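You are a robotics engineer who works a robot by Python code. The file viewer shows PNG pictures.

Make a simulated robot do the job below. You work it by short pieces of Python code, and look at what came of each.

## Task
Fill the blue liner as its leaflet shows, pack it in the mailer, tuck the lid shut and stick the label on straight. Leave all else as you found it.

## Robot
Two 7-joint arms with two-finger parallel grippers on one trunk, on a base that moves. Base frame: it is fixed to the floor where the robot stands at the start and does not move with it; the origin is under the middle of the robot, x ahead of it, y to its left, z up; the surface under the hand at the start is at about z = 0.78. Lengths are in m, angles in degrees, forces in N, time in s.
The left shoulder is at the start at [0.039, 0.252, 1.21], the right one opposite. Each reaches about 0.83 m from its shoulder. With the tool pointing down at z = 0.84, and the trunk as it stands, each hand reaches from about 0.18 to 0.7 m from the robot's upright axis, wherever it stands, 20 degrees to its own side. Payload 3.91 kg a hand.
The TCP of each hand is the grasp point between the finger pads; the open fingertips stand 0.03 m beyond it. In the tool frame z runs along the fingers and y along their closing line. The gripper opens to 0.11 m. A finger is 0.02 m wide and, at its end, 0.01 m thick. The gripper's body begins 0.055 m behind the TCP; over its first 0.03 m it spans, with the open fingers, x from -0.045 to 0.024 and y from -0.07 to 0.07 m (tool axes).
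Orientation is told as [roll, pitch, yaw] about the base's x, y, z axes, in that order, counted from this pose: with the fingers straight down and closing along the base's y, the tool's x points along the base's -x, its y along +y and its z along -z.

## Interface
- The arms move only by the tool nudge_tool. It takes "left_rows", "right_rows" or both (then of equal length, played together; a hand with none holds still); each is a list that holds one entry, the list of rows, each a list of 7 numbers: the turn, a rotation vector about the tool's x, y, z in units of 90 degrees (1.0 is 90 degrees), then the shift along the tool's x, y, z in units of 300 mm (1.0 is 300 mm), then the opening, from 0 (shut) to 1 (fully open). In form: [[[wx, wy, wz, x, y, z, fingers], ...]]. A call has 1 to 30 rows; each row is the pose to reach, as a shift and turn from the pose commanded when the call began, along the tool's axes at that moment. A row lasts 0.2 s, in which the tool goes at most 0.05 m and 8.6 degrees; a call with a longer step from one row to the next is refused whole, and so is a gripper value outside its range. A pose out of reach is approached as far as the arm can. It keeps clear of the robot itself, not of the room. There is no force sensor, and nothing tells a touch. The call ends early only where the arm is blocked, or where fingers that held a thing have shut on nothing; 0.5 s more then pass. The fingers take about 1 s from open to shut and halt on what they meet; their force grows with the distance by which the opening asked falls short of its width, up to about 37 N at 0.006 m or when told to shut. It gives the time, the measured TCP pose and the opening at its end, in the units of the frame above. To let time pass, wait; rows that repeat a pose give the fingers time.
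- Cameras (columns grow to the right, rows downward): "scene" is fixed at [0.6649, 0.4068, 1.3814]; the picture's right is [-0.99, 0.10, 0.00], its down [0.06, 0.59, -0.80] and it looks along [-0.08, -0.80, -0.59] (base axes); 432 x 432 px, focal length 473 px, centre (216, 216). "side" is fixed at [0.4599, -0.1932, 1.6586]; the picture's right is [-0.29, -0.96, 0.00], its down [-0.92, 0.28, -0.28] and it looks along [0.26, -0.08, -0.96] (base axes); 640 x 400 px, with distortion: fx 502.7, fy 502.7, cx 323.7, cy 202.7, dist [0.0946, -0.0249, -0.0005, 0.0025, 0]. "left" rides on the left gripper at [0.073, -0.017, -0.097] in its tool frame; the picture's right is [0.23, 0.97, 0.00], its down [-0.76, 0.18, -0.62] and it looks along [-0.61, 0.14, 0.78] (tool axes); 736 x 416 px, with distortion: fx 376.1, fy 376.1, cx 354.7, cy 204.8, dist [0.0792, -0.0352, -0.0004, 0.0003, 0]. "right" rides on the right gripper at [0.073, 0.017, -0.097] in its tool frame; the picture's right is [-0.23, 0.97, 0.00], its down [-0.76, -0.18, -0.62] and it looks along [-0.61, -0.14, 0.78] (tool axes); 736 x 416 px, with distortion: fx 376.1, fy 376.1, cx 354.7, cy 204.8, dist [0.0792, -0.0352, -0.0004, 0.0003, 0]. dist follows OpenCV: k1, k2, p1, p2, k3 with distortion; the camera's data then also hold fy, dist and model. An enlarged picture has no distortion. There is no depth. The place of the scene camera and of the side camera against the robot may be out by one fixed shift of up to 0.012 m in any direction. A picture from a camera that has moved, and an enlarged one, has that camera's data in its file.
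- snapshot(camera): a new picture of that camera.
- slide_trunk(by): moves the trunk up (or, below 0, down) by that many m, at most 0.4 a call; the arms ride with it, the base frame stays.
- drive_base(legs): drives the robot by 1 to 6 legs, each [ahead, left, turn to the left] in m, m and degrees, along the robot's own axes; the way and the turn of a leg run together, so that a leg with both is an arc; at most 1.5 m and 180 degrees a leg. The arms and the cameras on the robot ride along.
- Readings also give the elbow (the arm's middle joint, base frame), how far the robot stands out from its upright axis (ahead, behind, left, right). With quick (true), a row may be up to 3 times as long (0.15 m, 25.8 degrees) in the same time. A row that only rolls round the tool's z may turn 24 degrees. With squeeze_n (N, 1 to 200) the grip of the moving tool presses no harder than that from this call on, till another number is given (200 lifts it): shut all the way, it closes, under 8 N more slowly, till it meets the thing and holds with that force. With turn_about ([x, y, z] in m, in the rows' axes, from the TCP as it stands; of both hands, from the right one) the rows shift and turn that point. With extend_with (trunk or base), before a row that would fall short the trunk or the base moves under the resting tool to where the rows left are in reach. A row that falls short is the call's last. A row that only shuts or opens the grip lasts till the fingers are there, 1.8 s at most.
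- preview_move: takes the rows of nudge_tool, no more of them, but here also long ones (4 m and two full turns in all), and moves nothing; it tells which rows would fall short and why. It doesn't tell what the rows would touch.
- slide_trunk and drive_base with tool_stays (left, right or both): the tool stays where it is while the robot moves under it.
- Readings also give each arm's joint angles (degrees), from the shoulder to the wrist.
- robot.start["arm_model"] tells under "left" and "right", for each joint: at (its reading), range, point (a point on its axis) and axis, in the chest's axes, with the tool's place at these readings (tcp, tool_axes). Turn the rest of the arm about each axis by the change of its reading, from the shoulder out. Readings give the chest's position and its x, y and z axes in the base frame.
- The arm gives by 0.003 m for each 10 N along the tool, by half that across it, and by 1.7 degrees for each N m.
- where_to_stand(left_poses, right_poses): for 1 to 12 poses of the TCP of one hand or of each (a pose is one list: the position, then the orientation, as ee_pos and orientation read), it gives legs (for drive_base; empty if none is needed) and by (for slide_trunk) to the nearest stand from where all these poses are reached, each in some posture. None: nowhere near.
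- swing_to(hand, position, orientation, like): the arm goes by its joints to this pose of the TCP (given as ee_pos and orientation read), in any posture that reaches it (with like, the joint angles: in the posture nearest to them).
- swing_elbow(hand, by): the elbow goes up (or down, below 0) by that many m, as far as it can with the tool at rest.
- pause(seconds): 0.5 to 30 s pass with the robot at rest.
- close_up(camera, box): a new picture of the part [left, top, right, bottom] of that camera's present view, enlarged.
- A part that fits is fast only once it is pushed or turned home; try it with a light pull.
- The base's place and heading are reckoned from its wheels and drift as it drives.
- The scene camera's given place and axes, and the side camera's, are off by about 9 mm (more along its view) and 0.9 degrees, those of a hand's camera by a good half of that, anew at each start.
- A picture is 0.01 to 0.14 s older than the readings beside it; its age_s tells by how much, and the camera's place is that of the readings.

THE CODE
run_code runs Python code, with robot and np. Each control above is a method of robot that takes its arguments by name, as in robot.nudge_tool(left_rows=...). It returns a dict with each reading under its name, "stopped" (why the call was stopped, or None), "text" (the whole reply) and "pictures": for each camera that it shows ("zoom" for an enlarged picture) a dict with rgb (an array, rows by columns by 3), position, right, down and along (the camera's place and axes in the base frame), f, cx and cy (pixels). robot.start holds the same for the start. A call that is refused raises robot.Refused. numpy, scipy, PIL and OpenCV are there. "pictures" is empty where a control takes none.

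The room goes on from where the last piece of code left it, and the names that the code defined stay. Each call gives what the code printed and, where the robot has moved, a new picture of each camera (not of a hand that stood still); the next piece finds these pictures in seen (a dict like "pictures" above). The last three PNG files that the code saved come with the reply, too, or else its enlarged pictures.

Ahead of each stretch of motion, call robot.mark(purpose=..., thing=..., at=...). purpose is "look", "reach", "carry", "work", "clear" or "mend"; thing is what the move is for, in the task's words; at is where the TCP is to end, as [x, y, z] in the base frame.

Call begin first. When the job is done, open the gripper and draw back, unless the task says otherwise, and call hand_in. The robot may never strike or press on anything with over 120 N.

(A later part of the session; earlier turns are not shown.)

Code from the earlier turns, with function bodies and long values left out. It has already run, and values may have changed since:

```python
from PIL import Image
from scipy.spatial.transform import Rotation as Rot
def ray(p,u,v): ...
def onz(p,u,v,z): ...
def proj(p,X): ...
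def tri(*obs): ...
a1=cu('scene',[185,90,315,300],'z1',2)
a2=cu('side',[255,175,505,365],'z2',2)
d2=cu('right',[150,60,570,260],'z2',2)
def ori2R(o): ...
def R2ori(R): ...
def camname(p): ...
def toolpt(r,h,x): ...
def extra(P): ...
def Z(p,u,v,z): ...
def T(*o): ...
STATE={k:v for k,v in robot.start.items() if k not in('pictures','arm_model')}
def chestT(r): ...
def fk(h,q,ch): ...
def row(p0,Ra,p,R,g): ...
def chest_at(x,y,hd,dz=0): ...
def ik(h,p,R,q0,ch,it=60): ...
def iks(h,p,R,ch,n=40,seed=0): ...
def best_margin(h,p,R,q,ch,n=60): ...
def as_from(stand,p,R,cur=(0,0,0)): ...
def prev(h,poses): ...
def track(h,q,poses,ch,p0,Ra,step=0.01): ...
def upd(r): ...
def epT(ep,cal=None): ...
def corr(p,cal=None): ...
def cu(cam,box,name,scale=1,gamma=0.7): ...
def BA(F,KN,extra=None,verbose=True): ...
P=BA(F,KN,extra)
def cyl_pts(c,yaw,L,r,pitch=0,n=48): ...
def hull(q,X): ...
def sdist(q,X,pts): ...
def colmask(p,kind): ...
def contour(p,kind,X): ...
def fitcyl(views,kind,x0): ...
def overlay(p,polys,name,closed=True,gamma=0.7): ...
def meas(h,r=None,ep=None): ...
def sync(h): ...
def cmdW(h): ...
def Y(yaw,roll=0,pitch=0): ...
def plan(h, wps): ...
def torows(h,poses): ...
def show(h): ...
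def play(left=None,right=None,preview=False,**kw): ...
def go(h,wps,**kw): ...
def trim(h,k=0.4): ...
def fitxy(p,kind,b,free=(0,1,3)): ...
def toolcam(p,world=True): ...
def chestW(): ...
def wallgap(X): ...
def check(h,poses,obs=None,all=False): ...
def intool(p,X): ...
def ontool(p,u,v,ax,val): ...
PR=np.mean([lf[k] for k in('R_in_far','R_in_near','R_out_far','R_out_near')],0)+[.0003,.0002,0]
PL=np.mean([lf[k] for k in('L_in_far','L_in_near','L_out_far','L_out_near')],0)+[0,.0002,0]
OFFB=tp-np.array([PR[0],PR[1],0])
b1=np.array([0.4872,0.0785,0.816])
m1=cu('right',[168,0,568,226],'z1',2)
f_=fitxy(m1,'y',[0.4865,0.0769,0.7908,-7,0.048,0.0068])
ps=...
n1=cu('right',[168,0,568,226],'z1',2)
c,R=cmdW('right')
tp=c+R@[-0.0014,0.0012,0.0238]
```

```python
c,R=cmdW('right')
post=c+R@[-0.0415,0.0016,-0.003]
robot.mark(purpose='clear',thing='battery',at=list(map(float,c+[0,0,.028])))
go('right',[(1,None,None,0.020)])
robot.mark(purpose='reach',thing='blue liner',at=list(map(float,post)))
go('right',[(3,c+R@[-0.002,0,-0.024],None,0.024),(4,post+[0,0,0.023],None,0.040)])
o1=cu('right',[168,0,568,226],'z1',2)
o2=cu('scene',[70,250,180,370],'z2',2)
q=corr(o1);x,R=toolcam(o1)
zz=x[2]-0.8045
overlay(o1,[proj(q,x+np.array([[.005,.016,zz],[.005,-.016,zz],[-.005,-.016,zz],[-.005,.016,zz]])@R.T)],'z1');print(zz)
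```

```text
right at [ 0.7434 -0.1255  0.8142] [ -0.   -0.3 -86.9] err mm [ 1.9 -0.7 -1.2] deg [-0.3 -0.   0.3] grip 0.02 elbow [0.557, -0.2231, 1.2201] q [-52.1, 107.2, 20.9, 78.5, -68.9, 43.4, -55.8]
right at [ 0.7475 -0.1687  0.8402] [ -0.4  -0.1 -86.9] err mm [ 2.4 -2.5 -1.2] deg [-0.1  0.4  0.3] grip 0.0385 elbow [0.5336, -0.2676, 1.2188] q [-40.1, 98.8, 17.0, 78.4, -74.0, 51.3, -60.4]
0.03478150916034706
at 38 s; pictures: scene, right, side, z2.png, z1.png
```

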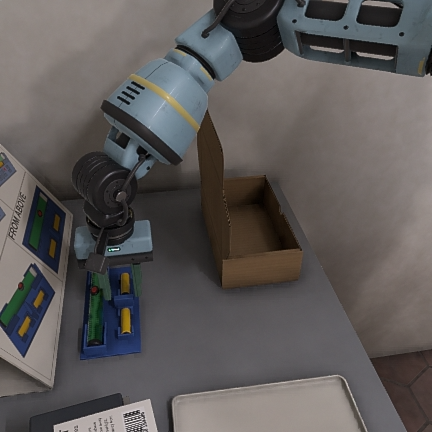

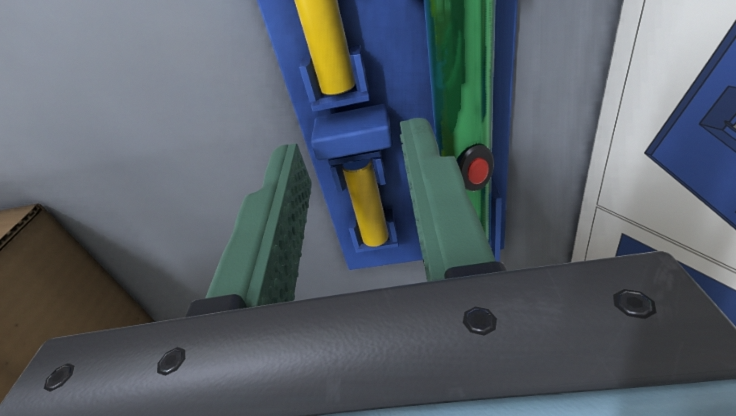

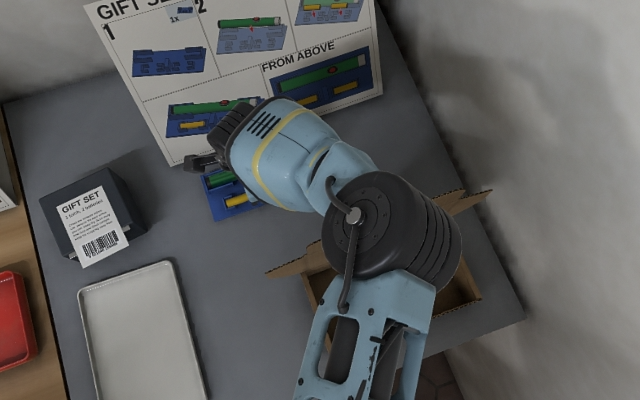

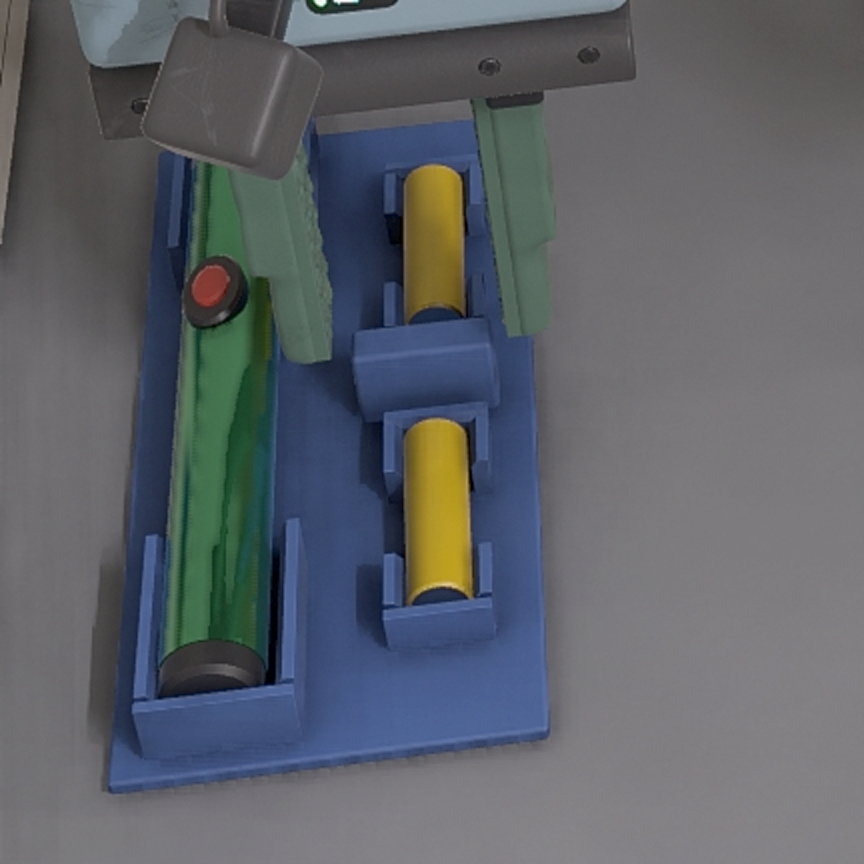

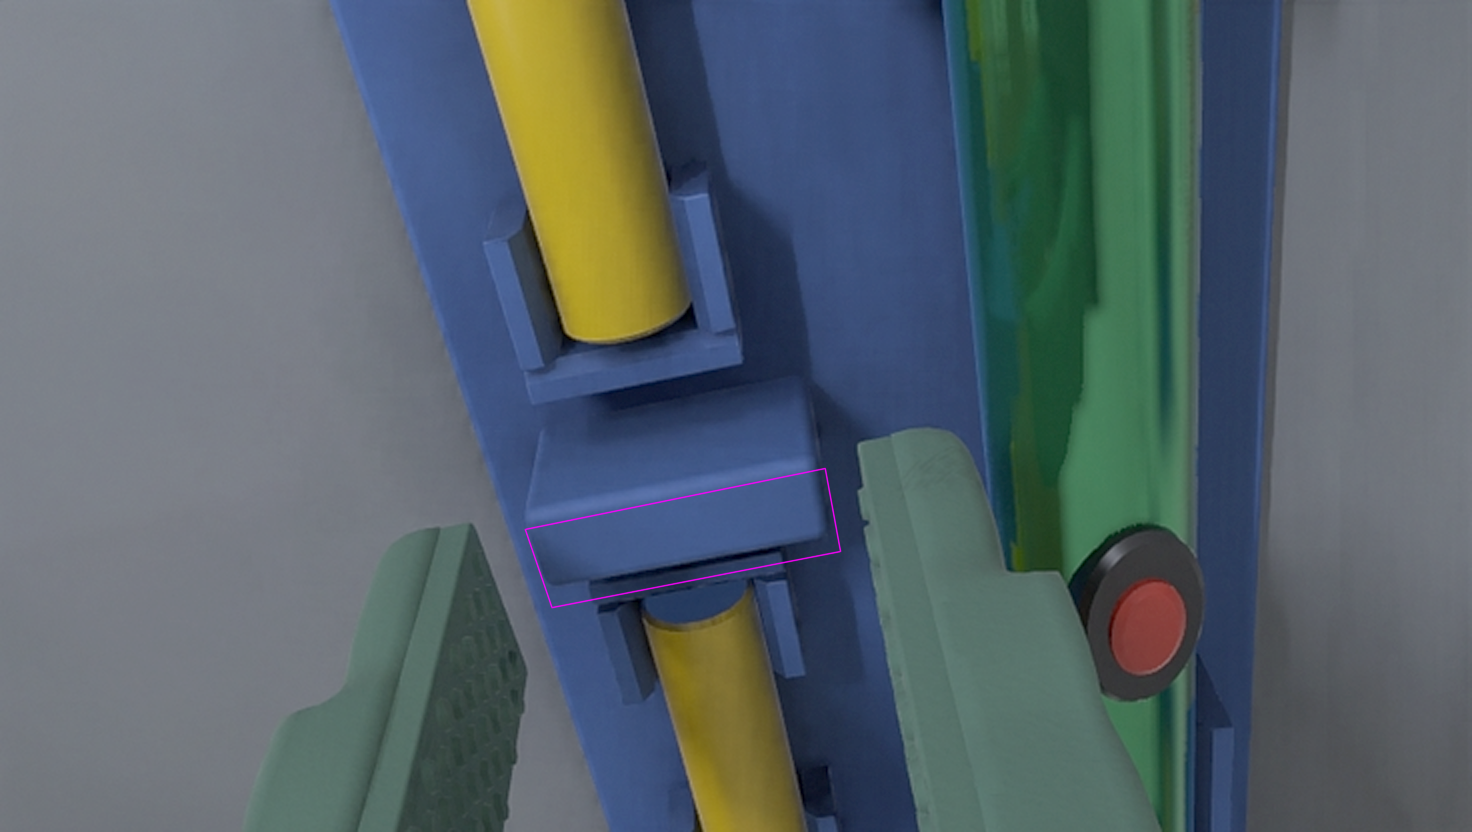

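```python
c,R=cmdW('right');post=c+R@[0.0013,-0.0003,0.0235]
go('right',[(4,post,None,None),(1,None,None,0.0)],squeeze_n=35)
BO=np.mean([P[n] for n in('FLt','FRt','BLt','BRt')],0)*[1,1,0];BY=3.3
def BX(u,v,z): return BO+Rot.from_euler('z',BY,degrees=True).as_matrix()@np.array([u,v,z])
print(BO)
Rb=Y(BY-90)
A=plan('right',[(4,post+[0,-0.005,0.06],None,None),(7,[0.69,-0.245,1.10],Rb,None),(3,[0.585,-0.295,1.125],None,None),(4,BX(-0.03,0,1.085),None,None),(7,BX(-0.022,0,0.90),None,None)])
check('right',A,all=True)
Bp=plan('right',[(3,post+[0,0.01,0.04],None,None),(6,[0.64,-0.02,0.87],Y(-95),None),(5,[0.50,-0.02,0.885],Y(-100),None),(3,[0.478,-0.10,0.905],Y(-95),None),(7,BX(-0.022,0,0.90),Rb,None)])
check('right',Bp,all=True)
play(right=A,preview=True);play(right=Bp,preview=True)
```

```text
right at [ 0.7462 -0.1657  0.8176] [  0.2  -0.1 -86.7] err mm [ 1.5 -0.8 -0.3] deg [-0.1 -0.2  0.5] grip 0.0306 elbow [0.5457, -0.2526, 1.2164] q [-48.1, 102.5, 18.1, 76.8, -69.1, 44.9, -61.4]
[ 0.5137 -0.3173  0.    ]
[-44. 101.  17.  78. -72.  47. -60.] 0.0 [ 0.54 -0.27  1.22] 0.043 0.189
[-38.  98.  16.  80. -75.  51. -59.] 0.0 [ 0.53 -0.28  1.22] 0.045 0.177
[-30.  94.  15.  82. -81.  58. -57.] 0.0 [ 0.51 -0.3   1.21] 0.046 0.161
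[-21.  88.  16.  83. -89.  67. -56.] 0.0 [ 0.5  -0.31  1.19] 0.044 0.145
[-19.  82.  25.  85. -96.  77. -57.] 0.0 [ 0.48 -0.33  1.17] 0.045 0.134
[ -20.   78.   35.   88. -100.   86.  -58.] 0.0 [ 0.47 -0.33  1.15] 0.054 0.126
[ -20.   75.   44.   90. -102.   95.  -59.] 0.0 [ 0.46 -0.34  1.14] 0.069 0.121
[ -20.   73.   52.   92. -103.  104.  -60.] 0.0 [ 0.46 -0.34  1.14] 0.085 0.117
[ -19.   72.   59.   94. -104.  111.  -61.] 0.0 [ 0.45 -0.35  1.14] 0.089 0.115
[ -25.   72.   69.   95. -102.  114.  -62.] 0.009 [ 0.45 -0.35  1.15] 0.098 0.109
[-36.  71.  81.  97. -99. 114. -62.] 0.014 [ 0.44 -0.36  1.16] 0.116 0.099
[-50.  67.  94. 101. -94. 114. -62.] 0.007 [ 0.41 -0.38  1.17] 0.148 0.082
[-59.  60. 102. 107. -89. 114. -62.] 0.001 [ 0.37 -0.4   1.18] 0.172 0.064
[-62.  54. 106. 113. -86. 114. -62.] 0.0 [ 0.33 -0.41  1.19] 0.183 0.055
[-62.  48. 106. 118. -85. 114. -63.] 0.0 [ 0.3  -0.42  1.18] 0.19 0.051
[-61.  42. 106. 123. -84. 114. -64.] 0.0 [ 0.26 -0.42  1.17] 0.197 0.051
[-60.  36. 105. 127. -85. 114. -66.] 0.0 [ 0.23 -0.42  1.16] 0.201 0.055
[-59.  34. 102. 129. -86. 112. -67.] 0.0 [ 0.22 -0.42  1.16] 0.198 0.058
[-58.  32.  98. 129. -89. 110. -68.] 0.0 [ 0.21 -0.41  1.15] 0.182 0.06
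[-56.  31.  92. 130. -94. 107. -69.] 0.0 [ 0.2  -0.41  1.14] 0.154 0.064
[-55.  29.  86. 129. -99. 103. -71.] 0.0 [ 0.2  -0.41  1.13] 0.123 0.068
[ -53.   28.   79.  128. -104.   98.  -72.] 0.0 [ 0.19 -0.4   1.11] 0.093 0.072
[ -52.   28.   73.  127. -109.   95.  -73.] 0.0 [ 0.19 -0.4   1.1 ] 0.069 0.076
[ -51.   28.   69.  125. -111.   92.  -73.] 0.0 [ 0.19 -0.4   1.1 ] 0.055 0.078
[ -50.   28.   67.  124. -113.   91.  -73.] 0.0 [ 0.19 -0.4   1.09] 0.05 0.079
min lid gap 0.043 wall gap 0.051 max err 0.0135 end q [ -50.   28.   67.  124. -113.   91.  -73.] elbow [ 0.1931 -0.3966  1.0944]
[-43. 100.  17.  79. -73.  48. -59.] 0.0 [ 0.53 -0.27  1.22] 0.044 0.186
[-36.  98.  15.  81. -77.  53. -57.] 0.0 [ 0.53 -0.28  1.22] 0.048 0.176
[-33.  97.  15.  82. -79.  55. -56.] 0.0 [ 0.52 -0.29  1.22] 0.051 0.171
[-32.  98.  15.  84. -80.  55. -53.] 0.0 [ 0.52 -0.28  1.22] 0.052 0.174
[-32. 100.  15.  89. -81.  54. -46.] 0.0 [ 0.53 -0.27  1.23] 0.054 0.181
[-33. 103.  15.  94. -83.  53. -37.] 0.0 [ 0.54 -0.26  1.24] 0.059 0.193
[-34. 106.  15.  99. -85.  51. -27.] 0.0 [ 0.54 -0.25  1.25] 0.069 0.207
[-35. 109.  15. 104. -87.  50. -18.] 0.0 [ 0.55 -0.24  1.26] 0.079 0.218
[-33. 109.  14. 109. -91.  50. -11.] 0.0 [ 0.55 -0.24  1.26] 0.08 0.218
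[-30. 107.  11. 115. -96.  51.  -4.] 0.0 [ 0.54 -0.25  1.26] 0.074 0.206
[ -26.  104.    8.  122. -101.   54.    4.] 0.0 [ 0.54 -0.26  1.25] 0.071 0.194
[ -23.  102.    6.  128. -107.   57.   11.] 0.0 [ 0.53 -0.27  1.24] 0.072 0.183
[ -21.  100.    4.  134. -111.   59.   17.] 0.0 [ 0.53 -0.28  1.24] 0.078 0.177
[ -20.   99.    3.  137. -113.   61.   21.] 0.0 [ 0.52 -0.28  1.23] 0.084 0.173
[  -5.  103.  -15.  140. -114.   57.   22.] 0.0 [ 0.52 -0.28  1.26] 0.088 0.172
[   4.  114.  -31.  143. -116.   45.   22.] 0.004 [ 0.51 -0.27  1.32] 0.093 0.184
[   8.  120.  -43.  143. -120.   35.   20.] 0.015 [ 0.5  -0.27  1.35] 0.089 0.191
[  10.  124.  -52.  143. -123.   28.   17.] 0.007 [ 0.48 -0.26  1.37] 0.073 0.194
[  11.  128.  -61.  141. -128.   20.   13.] 0.0 [ 0.47 -0.26  1.39] 0.059 0.197
[  11.  130.  -69.  138. -131.   12.   10.] 0.0 [ 0.47 -0.26  1.4 ] 0.054 0.198
[  11.  130.  -76.  133. -134.    5.    7.] 0.0 [ 0.47 -0.26  1.4 ] 0.052 0.198
[  11.  130.  -81.  129. -136.   -1.    4.] 0.0 [ 0.47 -0.26  1.4 ] 0.051 0.19
[  10.  129.  -84.  126. -138.   -4.    3.] 0.0 [ 0.47 -0.27  1.39] 0.051 0.172
[  10.  129.  -85.  124. -138.   -6.    3.] 0.0 [ 0.47 -0.27  1.39] 0.05 0.165
min lid gap 0.044 wall gap 0.165 max err 0.0151 end q [  10.  129.  -85.  124. -138.   -6.    3.] elbow [ 0.4664 -0.2682  1.3936]
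every row is in reach
right hand would fall short: row 17 (row 17: joint 4 at its end (1 is at the shoulder); short by 0.011 m and 1.0 degrees; another posture of the arm reaches the last pose; with extend_with the robot looks for a place from which the rows are in reach)
at 40 s; pictures: scene, right, side
```

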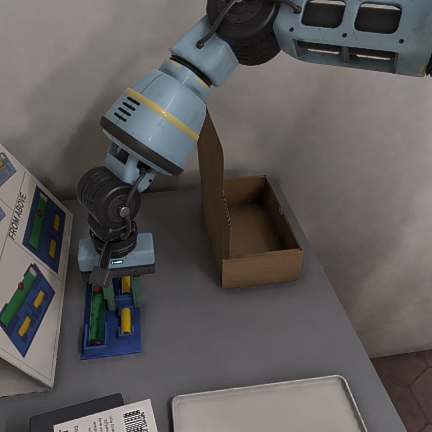

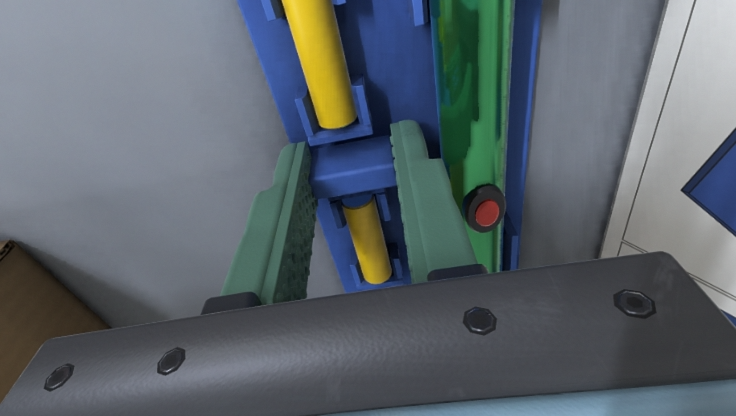

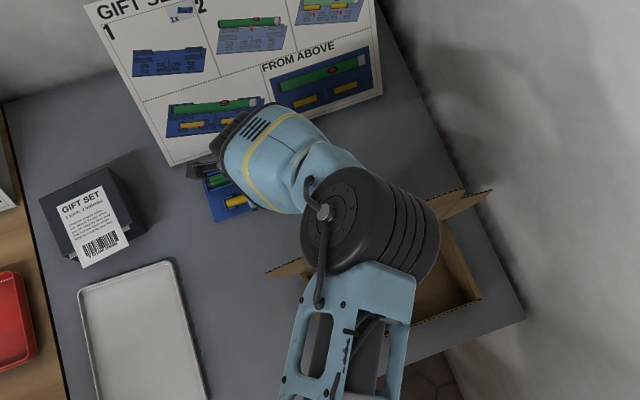

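```python
RB=Rot.from_euler('z',BY,degrees=True).as_matrix()
def toB(X): return (np.array(X)-BO)@RB
def onB(p,u,v,ax,val):
    o,d=ray(corr(p),u,v);o=toB(o);d=d@RB;return o+d*(val-o[ax])/d[ax]
for n in('FLt','FRt','BLt','BRt','Ldust','Rdust','inBR'): print(n,toB(P[n]))
print('tuck',toB(T((a1,317,262),(a2,355,290))[0]),toB(T((a1,237,37),(a2,985,58))[0]))
print('root',toB(T((a1,322,428),(a2,325,343))[0]),'crease',toB(T((a1,323,404),(a2,337,334))[0]))
print('side cam',[onB(a2,u,v,0,0.0675).round(4) for u,v in[(640,218),(640,306),(640,186),(178,436)]])
print('hand cam',[onB(d2,u,v,0,0.0675).round(4) for u,v in[(830,722),(1250,720),(1250,653),(1330,664),(1413,692),(440,815),(1225,652)]])
print('wall tops',[onB(d2,u,v,2,0.849).round(4) for u,v in[(1204,198),(1244,175),(1232,643),(1262,648),(413,812),(800,292),(800,283)]])
print('side inner',[onB(a2,u,v,2,0.849).round(4) for u,v in[(455,745),(440,767),(332,412),(903,193),(1050,512),(700,661)]])
p=cu('scene',[180,90,270,200],'z1',2);p2=cu('scene',[185,180,265,270],'z2',2)
```

```text
FLt [-0.0692  0.1255  0.8489]
FRt [-0.0679 -0.1256  0.849 ]
BLt [0.0694 0.1256 0.8486]
BRt [ 0.0677 -0.1255  0.8491]
Ldust [0.0701 0.1715 0.9559]
Rdust [ 0.0699 -0.1718  0.9551]
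inBR [ 0.0667 -0.1189  0.7795]
tuck [0.0708 0.1016 1.0373] [ 0.0697 -0.101   1.0395]
root [0.0701 0.1139 0.9737] crease [0.0696 0.1097 0.9818]
side cam [array([0.0675, 0.0086, 1.0042]), array([ 0.0675, -0.013 ,  0.8113]), array([0.0675, 0.0143, 1.0548]), array([0.0675, 0.1714, 0.9164])]
hand cam [array([0.0675, 0.006 , 0.8451]), array([0.0675, 0.1144, 0.8744]), array([0.0675, 0.1214, 0.851 ]), array([0.0675, 0.1388, 0.8606]), array([0.0675, 0.1537, 0.8755]), array([ 0.0675, -0.114 ,  0.851 ]), array([0.0675, 0.1155, 0.8487])]
wall tops [array([-0.0657,  0.118 ,  0.849 ]), array([-0.0686,  0.1263,  0.849 ]), array([0.0644, 0.1174, 0.849 ]), array([0.0685, 0.1251, 0.849 ]), array([ 0.066 , -0.1225,  0.849 ]), array([-0.0682,  0.0308,  0.849 ]), array([-0.0703,  0.0313,  0.849 ])]
side inner [array([-0.0635,  0.1175,  0.849 ]), array([-0.0687,  0.1253,  0.849 ]), array([0.0659, 0.1179, 0.849 ]), array([ 0.0677, -0.1194,  0.849 ]), array([-0.0637, -0.1206,  0.849 ]), array([-0.0675,  0.0227,  0.849 ])]
at 40 s; pictures: z1.png, z2.png
```

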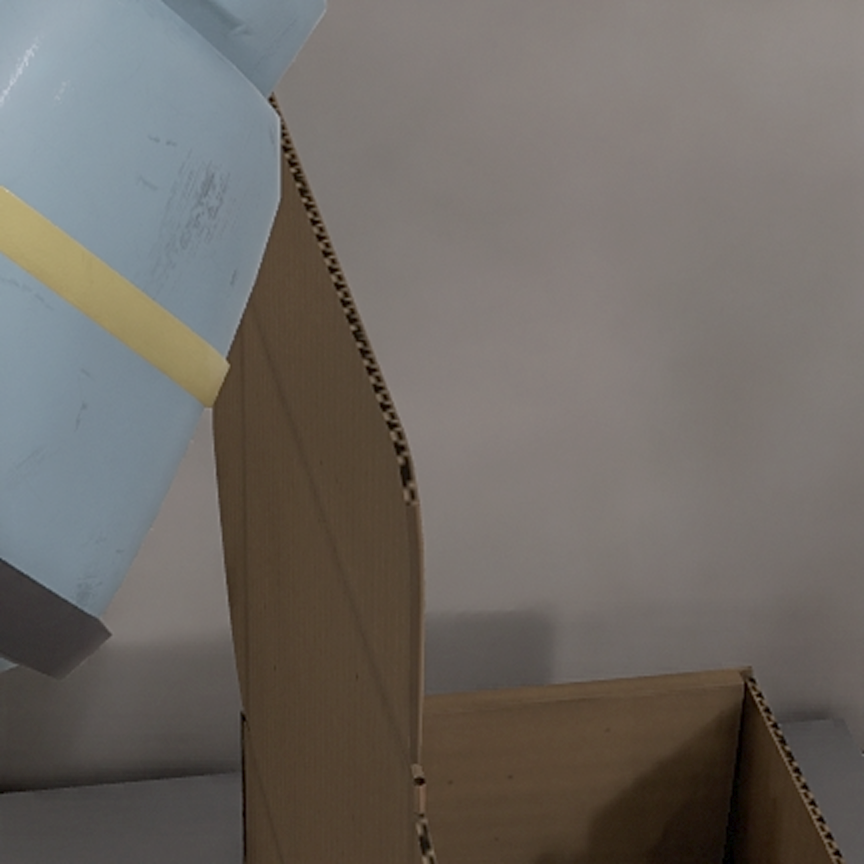

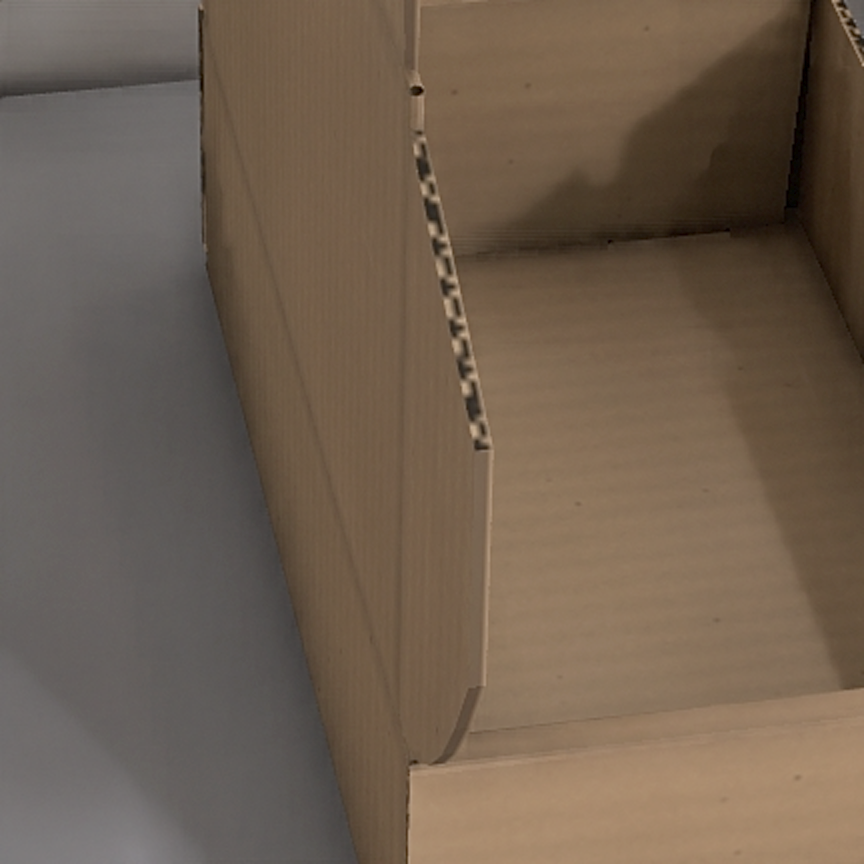

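```python
def Rv(a): return Rot.from_rotvec(RB[:,1]*np.radians(-a)).as_matrix()   # tool points ahead
def Ru(a): return Rot.from_rotvec(RB[:,0]*np.radians(a)).as_matrix()    # +: tool points to the left
def Rz(a): return Rot.from_euler('z',a,degrees=True).as_matrix()
C=BX(0.069,0,0.981)
def tuckpose(psi,v=0,d=0.052):
    R=Rv(psi)@Rb;return C+RB[:,1]*v-R[:,2]*d,R
def tip(X,R): return np.array(X)-R[:,2]*0.03,R
later=[('down',(BX(-0.02,0,0.821),Rb)),('up',(BX(-0.02,0,1.0),Rb)),('over',(BX(0.069,0,1.085),Rb))]+[('tuck%d'%a,tuckpose(a)) for a in(0,30,60,90,118)]+[('out',tuckpose(100,d=.11))]
later+=[('Rover',tip(BX(0.06,-0.16,0.99),Rz(-15)@Rv(45)@Rb)),('Rhook',tip(BX(0.10,-0.16,0.945),Rz(-15)@Rv(35)@Rb)),('R90',tip(BX(0.035,-0.125,0.92),Rz(-8)@Rv(50)@Rb)),('R130',tip(BX(0.035,-0.09,0.92),Rv(55)@Rb)),('Rout',tip(BX(-0.01,-0.1,0.96),Rv(50)@Rb)),
('Lover',tip(BX(0.03,0.05,1.02),Rv(15)@Rb)),('Lhook',tip(BX(0.085,0.16,0.93),Rb)),('L90',tip(BX(0.03,0.12,0.92),Ru(-40)@Rb)),('L130',tip(BX(0.035,0.09,0.92),Ru(-50)@Rb)),('Lout',tip(BX(0.035,0.16,0.99),Ru(-30)@Rb)),
('behind',tip(BX(0.085,0,0.97),Rb)),('half',tip(BX(-0.05,0,0.92),Rv(40)@Rb)),('shut',tip(BX(-0.05,0,0.853),Rv(30)@Rb))]
Rl=Rz(11.3-BY)@Rv(90)@Rb
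later+=[('tolabel',tip([0.52,-0.05,0.92],Rv(60)@Rb)),('label',tip([0.705,0.10,0.853],Rl)),('back',tip([0.60,0.0,0.90],Rl)),('stick',tip(BX(-0.045,0,0.875),Rv(78)@Rb))]
def sim(h,q,p0,Ra,named,ch=None):
    ch=ch or chestW()
    out=track(h,q,[x for n,x in named],ch,p0,Ra)
    for (n,x),(q,e,pts) in zip(named,out): print('%8s'%n,round(e,3),q.round().astype(int),'elb',pts[3].round(2),'wr',pts[5].round(2),'wall',round(min(wallgap(pts[3])-.08,wallgap(pts[5]+(pts[3]-pts[5])*.25)-.068,wallgap(pts[5])-.055),3))
    return q
sim('right',[-50,28,67,124,-113,91,-73],A[-1][0],Rb,later)
print()
sim('right',[10,129,-85,124,-138,-6,3],A[-1][0],Rb,later)
play(right=[A[i] for i in(3,8,11,14,17,24)]+[(x[0],x[1],0) for n,x in later[:22]],preview=True)
```

```text
down 0.0 [ -45   27   55  117 -121   83  -76] elb [ 0.2  -0.39  1.07] wr [ 0.49 -0.32  1.01] wall 0.09
      up 0.0 [-55  31  86 128 -99 103 -70] elb [ 0.21 -0.41  1.13] wr [ 0.49 -0.32  1.19] wall 0.066
    over 0.0 [-57  50  97 113 -92 111 -67] elb [ 0.31 -0.41  1.16] wr [ 0.58 -0.31  1.27] wall 0.055
   tuck0 0.0 [-56  48  88 114 -96 104 -68] elb [ 0.3  -0.41  1.15] wr [ 0.58 -0.31  1.22] wall 0.055
  tuck30 0.0 [ -46   24   88  133 -110   83  -75] elb [ 0.18 -0.39  1.08] wr [ 0.46 -0.32  1.19] wall 0.087
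  tuck60 0.0 [ -33   -1   83  138 -117   54  -97] elb [ 0.09 -0.28  1.  ] wr [ 0.37 -0.33  1.1 ] wall 0.165
  tuck90 0.0 [ -19  -16   79  127  -76   31 -157] elb [ 0.07 -0.18  0.94] wr [ 0.34 -0.33  0.98] wall 0.165
 tuck118 0.046 [  42   -1  130  106  -80   91 -171] elb [ 0.35 -0.02  0.9 ] wr [ 0.37 -0.33  0.87] wall 0.165
     out 0.0 [  38   -3  138  120  -89   97 -165] elb [ 0.32 -0.03  0.89] wr [ 0.29 -0.33  0.93] wall 0.165
   Rover 0.0 [  11   26  110  114 -147  107 -123] elb [ 0.34 -0.24  0.93] wr [ 0.43 -0.44  1.15] wall 0.045
   Rhook 0.0 [  11   29  101  104 -154  105 -120] elb [ 0.35 -0.25  0.94] wr [ 0.5  -0.45  1.13] wall 0.037
     R90 0.0 [  14   12  114  116 -137   98 -135] elb [ 0.3  -0.18  0.89] wr [ 0.39 -0.43  1.06] wall 0.063
    R130 0.0 [  15    9  115  117 -128   99 -141] elb [ 0.29 -0.17  0.89] wr [ 0.37 -0.42  1.05] wall 0.075
    Rout 0.0 [   8   13  120  121 -125  110 -135] elb [ 0.27 -0.21  0.9 ] wr [ 0.34 -0.43  1.1 ] wall 0.065
   Lover 0.0 [ -33   35   88  136 -106  114  -64] elb [ 0.26 -0.38  1.05] wr [ 0.48 -0.27  1.23] wall 0.09
   Lhook 0.0 [ -27   56   53  125 -108  105  -42] elb [ 0.38 -0.37  1.08] wr [ 0.59 -0.15  1.15] wall 0.097
     L90 0.009 [ -48   80   42  135 -118  114  -11] elb [ 0.46 -0.34  1.17] wr [ 0.53 -0.05  1.09] wall 0.116
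    L130 0.023 [ -59   84   46  131 -120  114   -9] elb [ 0.48 -0.33  1.19] wr [ 0.53 -0.06  1.06] wall 0.125
    Lout 0.016 [ -65   80   78  138 -101  114  -12] elb [ 0.47 -0.35  1.2 ] wr [ 0.53 -0.05  1.18] wall 0.114
  behind 0.0 [-59  49  83 111 -97  96 -68] elb [ 0.31 -0.41  1.16] wr [ 0.6  -0.31  1.19] wall 0.054
    half 0.0 [ -50   -9   74  140 -113   55  -98] elb [ 0.02 -0.29  1.08] wr [ 0.32 -0.33  1.09] wall 0.165
    shut 0.0 [ -46   -3   66  134 -123   61  -94] elb [ 0.05 -0.3   1.06] wr [ 0.35 -0.33  1.04] wall 0.163
 tolabel 0.124 [ -18  -22   30  143 -163   51  -95] elb [ 0.06 -0.12  0.94] wr [ 0.36 -0.08  0.97] wall 0.36
   label 0.0 [  15  -19   30  101 -162   -2 -123] elb [ 0.19 -0.02  0.89] wr [0.49 0.06 0.85] wall 0.461
    back 0.0 [ -11  -22   27  127 -156    2 -117] elb [ 0.08 -0.1   0.92] wr [ 0.38 -0.04  0.9 ] wall 0.381
   stick 0.0 [ -61   -3   36  119 -138  -26  -86] elb [ 0.02 -0.32  1.12] wr [ 0.25 -0.33  0.92] wall 0.159

    down 0.0 [  18  114  -88  117 -139    3    1] elb [ 0.47 -0.31  1.32] wr [ 0.49 -0.32  1.01] wall 0.145
      up 0.013 [   2  146  -87  128 -140  -23    7] elb [ 0.45 -0.19  1.46] wr [ 0.49 -0.32  1.18] wall 0.164
    over 0.087 [   3  146  -79  114 -163  -41   39] elb [ 0.45 -0.19  1.46] wr [ 0.57 -0.33  1.21] wall 0.151
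   tuck0 0.021 [   2  146  -77  114 -163  -33   38] elb [ 0.46 -0.18  1.46] wr [ 0.58 -0.32  1.21] wall 0.162
  tuck30 0.036 [  46  146  -94  133 -163    2   16] elb [ 0.31 -0.32  1.44] wr [ 0.47 -0.31  1.17] wall 0.144
  tuck60 0.207 [ 100  146 -119  143 -163   14  -27] elb [ 0.21 -0.42  1.23] wr [ 0.43 -0.25  1.09] wall 0.055
  tuck90 0.004 [  96  146 -146  127  -87  -62 -114] elb [ 0.2  -0.42  1.24] wr [ 0.34 -0.33  0.98] wall 0.058
 tuck118 0.109 [ 124  146 -146  108 -111  -78 -108] elb [ 0.21 -0.41  1.11] wr [ 0.44 -0.33  0.91] wall 0.068
     out 0.127 [ 103  146 -146  122 -103  -77 -111] elb [ 0.2  -0.42  1.21] wr [ 0.36 -0.33  0.96] wall 0.056
   Rover 0.0 [  57  145 -114  114  -74  -16  -74] elb [ 0.28 -0.36  1.4 ] wr [ 0.43 -0.44  1.15] wall 0.045
   Rhook 0.0 [  67  138 -110  104  -80    5  -68] elb [ 0.3  -0.39  1.35] wr [ 0.5  -0.45  1.13] wall 0.037
     R90 0.0 [  59  134 -129  116  -71  -39  -86] elb [ 0.32 -0.38  1.36] wr [ 0.39 -0.43  1.06] wall 0.063
    R130 0.0 [  63  134 -133  117  -78  -45  -89] elb [ 0.31 -0.39  1.35] wr [ 0.37 -0.42  1.05] wall 0.07
    Rout 0.0 [  53  142 -132  121  -88  -44  -79] elb [ 0.3  -0.36  1.4 ] wr [ 0.34 -0.43  1.1 ] wall 0.065
   Lover 0.126 [   6  146  -83  138 -116  -22  -11] elb [ 0.44 -0.2   1.46] wr [ 0.46 -0.27  1.16] wall 0.213
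   Lhook 0.03 [ -11  146  -48  125 -163  -14   61] elb [ 0.5  -0.13  1.43] wr [ 0.58 -0.16  1.13] wall 0.313
     L90 0.346 [ -43  146  -34  136 -163  -15  111] elb [ 0.57 -0.06  1.32] wr [ 0.48 -0.14  1.03] wall 0.347
    L130 0.422 [ -52  146  -35  129 -163  -26  127] elb [ 0.58 -0.05  1.28] wr [ 0.49 -0.17  1.  ] wall 0.316
    Lout 0.36 [ -21  146  -36  133 -163  -33  109] elb [ 0.53 -0.1   1.4 ] wr [ 0.54 -0.11  1.09] wall 0.355
  behind 0.0 [  -1  143  -74  111 -163  -30   39] elb [ 0.47 -0.19  1.44] wr [ 0.6  -0.31  1.19] wall 0.165
    half 0.167 [  85  146 -130  143 -163   12  -26] elb [ 0.22 -0.41  1.29] wr [ 0.37 -0.27  1.06] wall 0.064
    shut 0.045 [  88  146 -134  134 -163   20  -20] elb [ 0.21 -0.41  1.28] wr [ 0.37 -0.31  1.04] wall 0.061
 tolabel 0.258 [ 139  143 -146  143 -163   81   -1] elb [ 0.25 -0.39  1.06] wr [ 0.44 -0.14  1.04] wall 0.087
   label 0.112 [ 102   31 -146  104 -163  107   75] elb [0.57 0.   1.15] wr [0.47 0.14 0.9 ] wall 0.454
    back 0.213 [ 104   32 -146  135 -163  114   85] elb [ 0.57 -0.    1.16] wr [0.34 0.07 0.97] wall 0.449
   stick 0.332 [  58   56 -146  138 -163  114  114] elb [ 0.52 -0.2   1.04] wr [ 0.24 -0.13  0.93] wall 0.256
right hand would fall short: row 13, 24, 25 (row 13: the arm would meet the robot's body; short by 0.013 m and 15.0 degrees; another posture of the arm reaches the last pose; with extend_with the robot looks for a place from which the rows are in reach)
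at 40 s; pictures: scene, side
```

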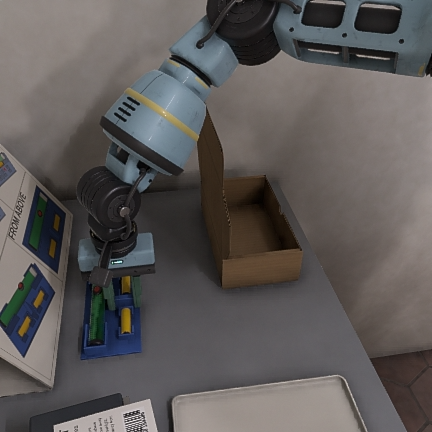

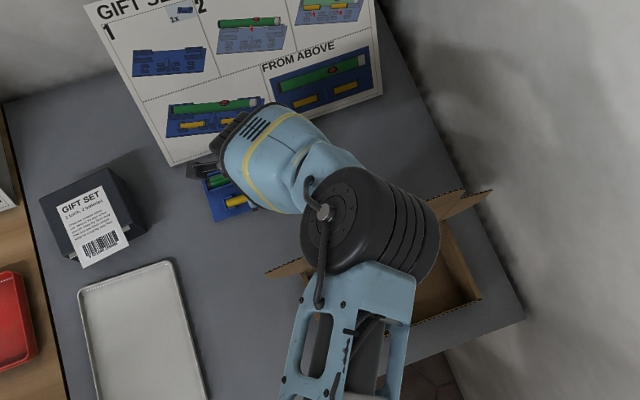

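```python
robot.mark(purpose='carry',thing='blue liner',at=list(map(float,BX(-0.018,0,0.822))))
o3=cu('right',[168,0,568,226],None,1)
go('right',[(4,post+[0,-0.004,0.05],None,None)])
o4=cu('right',[168,0,568,226],None,1)
Image.fromarray(np.hstack([o3['rgb'],o4['rgb']])).save('z1.png')
```

```text
right at [ 0.7462 -0.1702  0.8665] [  0.1  -0.2 -86.9] err mm [ 1.5 -1.3 -1.4] deg [-0.2 -0.1  0.3] grip 0.0306 elbow [0.5161, -0.294, 1.203] q [-26.1, 91.3, 15.2, 82.1, -84.8, 61.5, -57.2]
at 41 s; pictures: scene, right, side, z1.png
```

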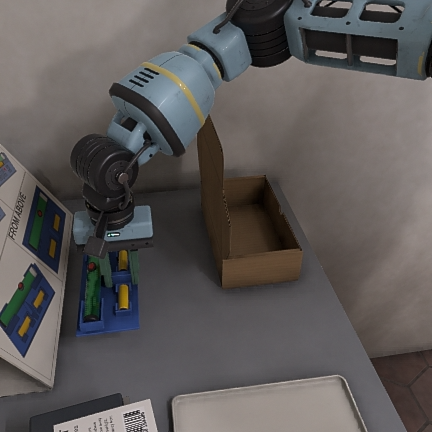

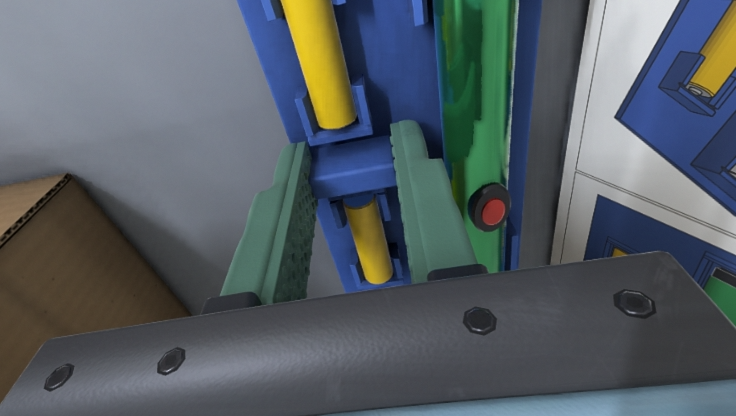

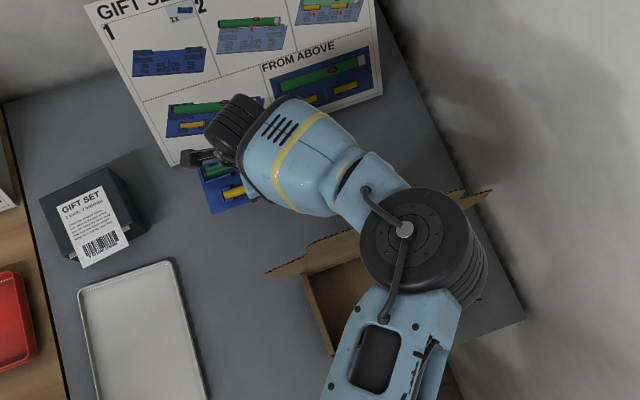

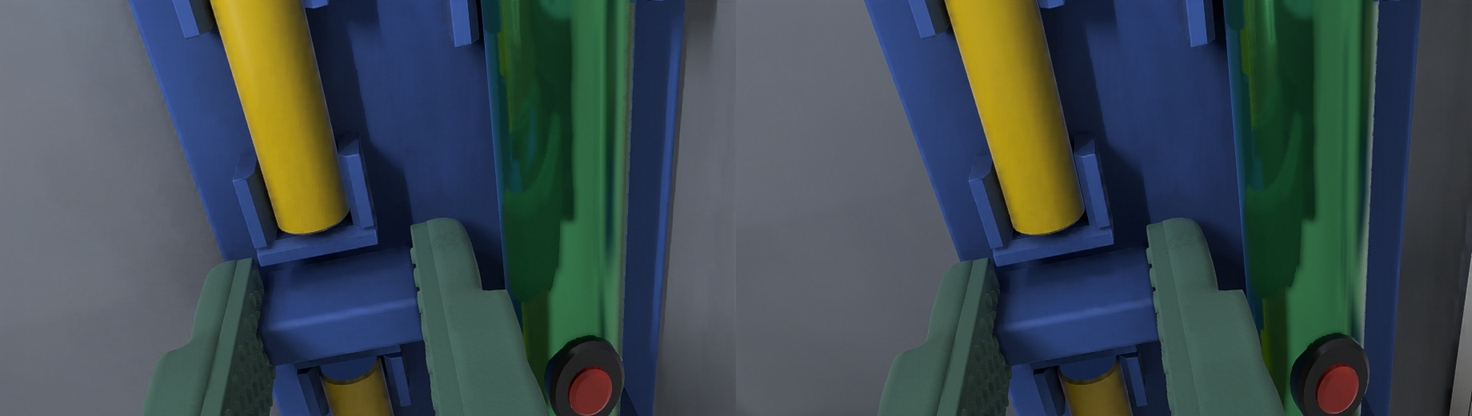

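```python
A=plan('right',[(9,[0.675,-0.25,1.095],Rb,None),(4,[0.575,-0.30,1.125],None,None),(4,BX(-0.028,0,1.09),None,None),(8,BX(-0.02,0,0.90),None,None)])
check('right',A)
print([ (toB(p)[[0,2]]).round(3).tolist() for p,R,g in A[7:20]])
play(right=A[:],preview=True)
play(right=A)
p1=cu('right',[0,0,736,416],'z1',1.5)
p2=cu('side',[255,175,505,365],'z2',2)
```

```text
min lid gap 0.041 wall gap 0.05 max err 0.0095 end q [ -50.   28.   67.  124. -112.   91.  -73.] elbow [ 0.1954 -0.3976  1.0962]
[[0.178, 1.08], [0.165, 1.095], [0.146, 1.106], [0.119, 1.115], [0.089, 1.122], [0.062, 1.125], [0.035, 1.122], [0.005, 1.114], [-0.018, 1.102], [-0.028, 1.09], [-0.028, 1.073], [-0.027, 1.047], [-0.025, 1.016]]
every row is in reach
right at [ 0.497  -0.3198  0.8999] [ -0.2  -0.1 -86.5] err mm [ 3.2 -1.4 -0.1] deg [-0.1  0.2  0.2] grip 0.0306 elbow [0.2044, -0.3962, 1.0949] q [-49.6, 28.4, 67.4, 123.1, -112.5, 91.7, -74.0]
at 47 s; pictures: scene, right, side, z1.png, z2.png
```

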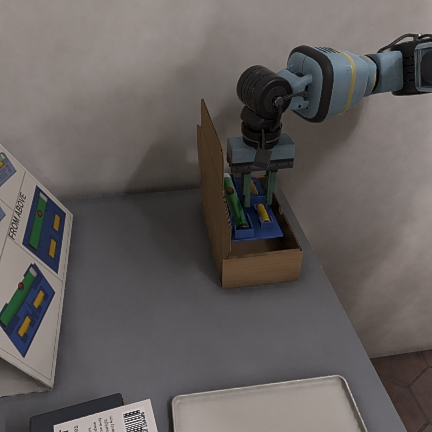

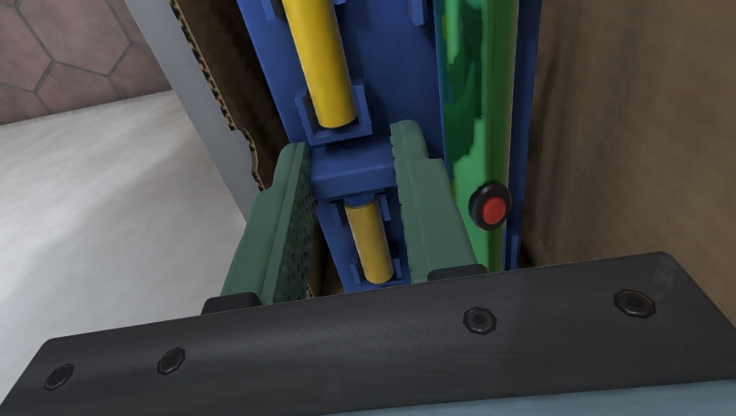

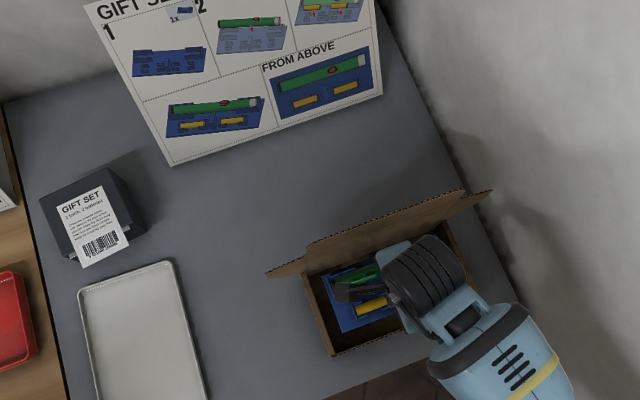

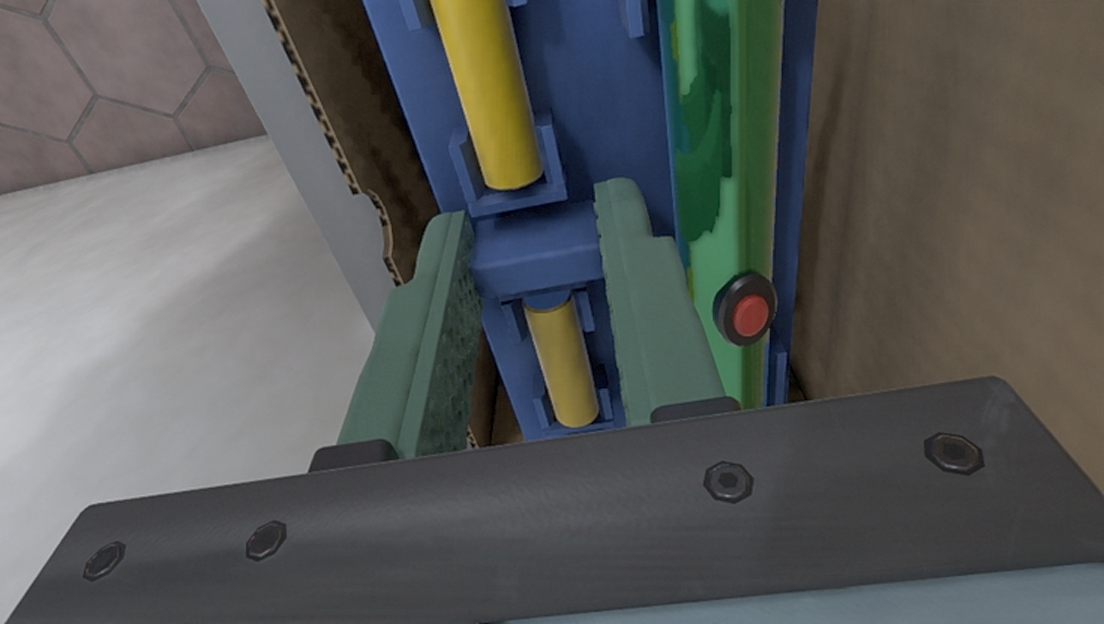

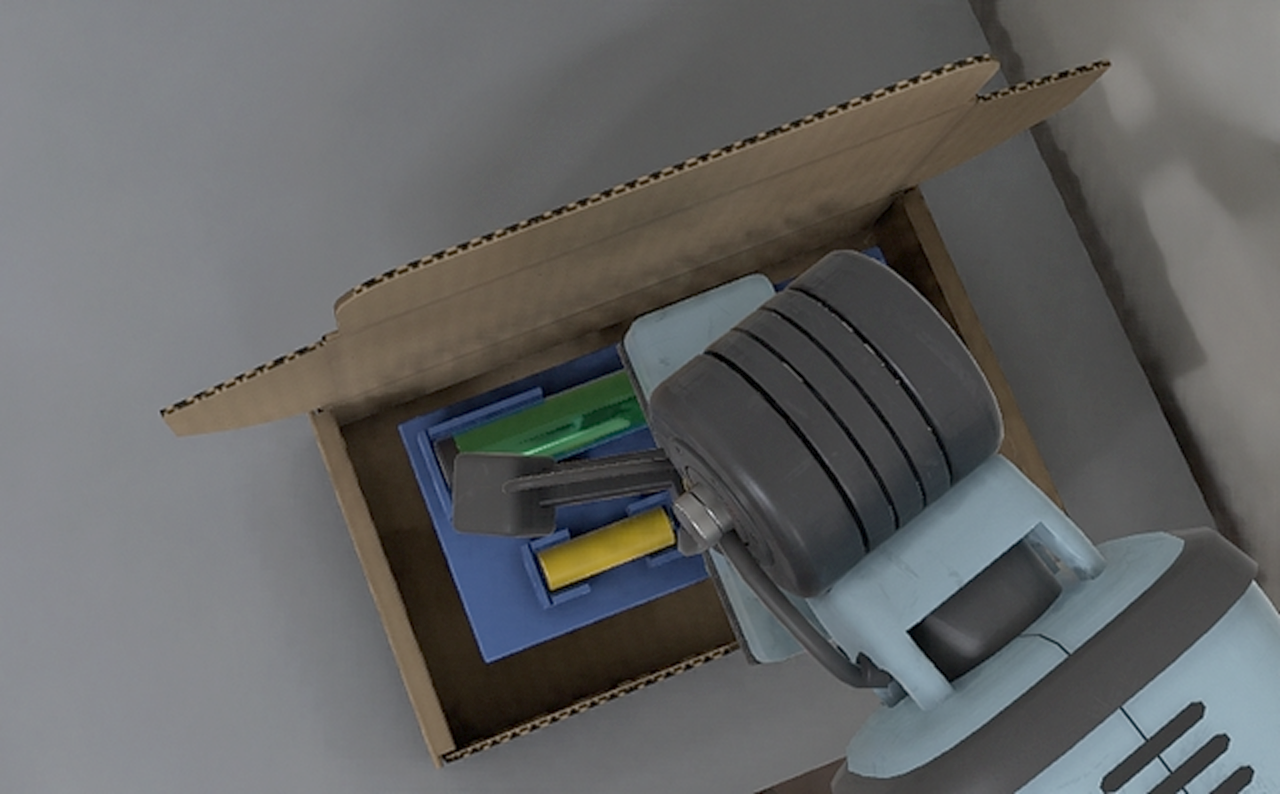

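```python
cs=[onB(p2,u,v,2,0.864) for u,v in[(487,662),(399,428),(879,247)]];print(cs)
vc=(cs[1][1]+cs[2][1])/2;print(vc)
go('right',[(7,BX(-0.02,-vc,0.8205),None,None)])
p3=cu('right',[168,0,568,226],None,1)
Image.fromarray(np.hstack([o4['rgb'],p3['rgb']])).save('z1.png')
p4=cu('side',[255,175,505,365],'z2',2)
p5=cu('scene',[195,130,335,290],'z3',2)
```

```text
[array([-0.0404,  0.0966,  0.864 ]), array([0.0495, 0.0969, 0.864 ]), array([ 0.0495, -0.0977,  0.864 ])]
-0.00040303313263529567
right at [ 0.4966 -0.3212  0.8208] [ -0.2  -0.1 -86.5] err mm [ 2.9 -3.2  0.3] deg [-0.1  0.2  0.2] grip 0.0306 elbow [0.2044, -0.381, 1.0654] q [-44.6, 27.2, 55.6, 115.9, -120.8, 83.2, -76.7]
at 49 s; pictures: scene, right, side, z1.png, z2.png, z3.png
```

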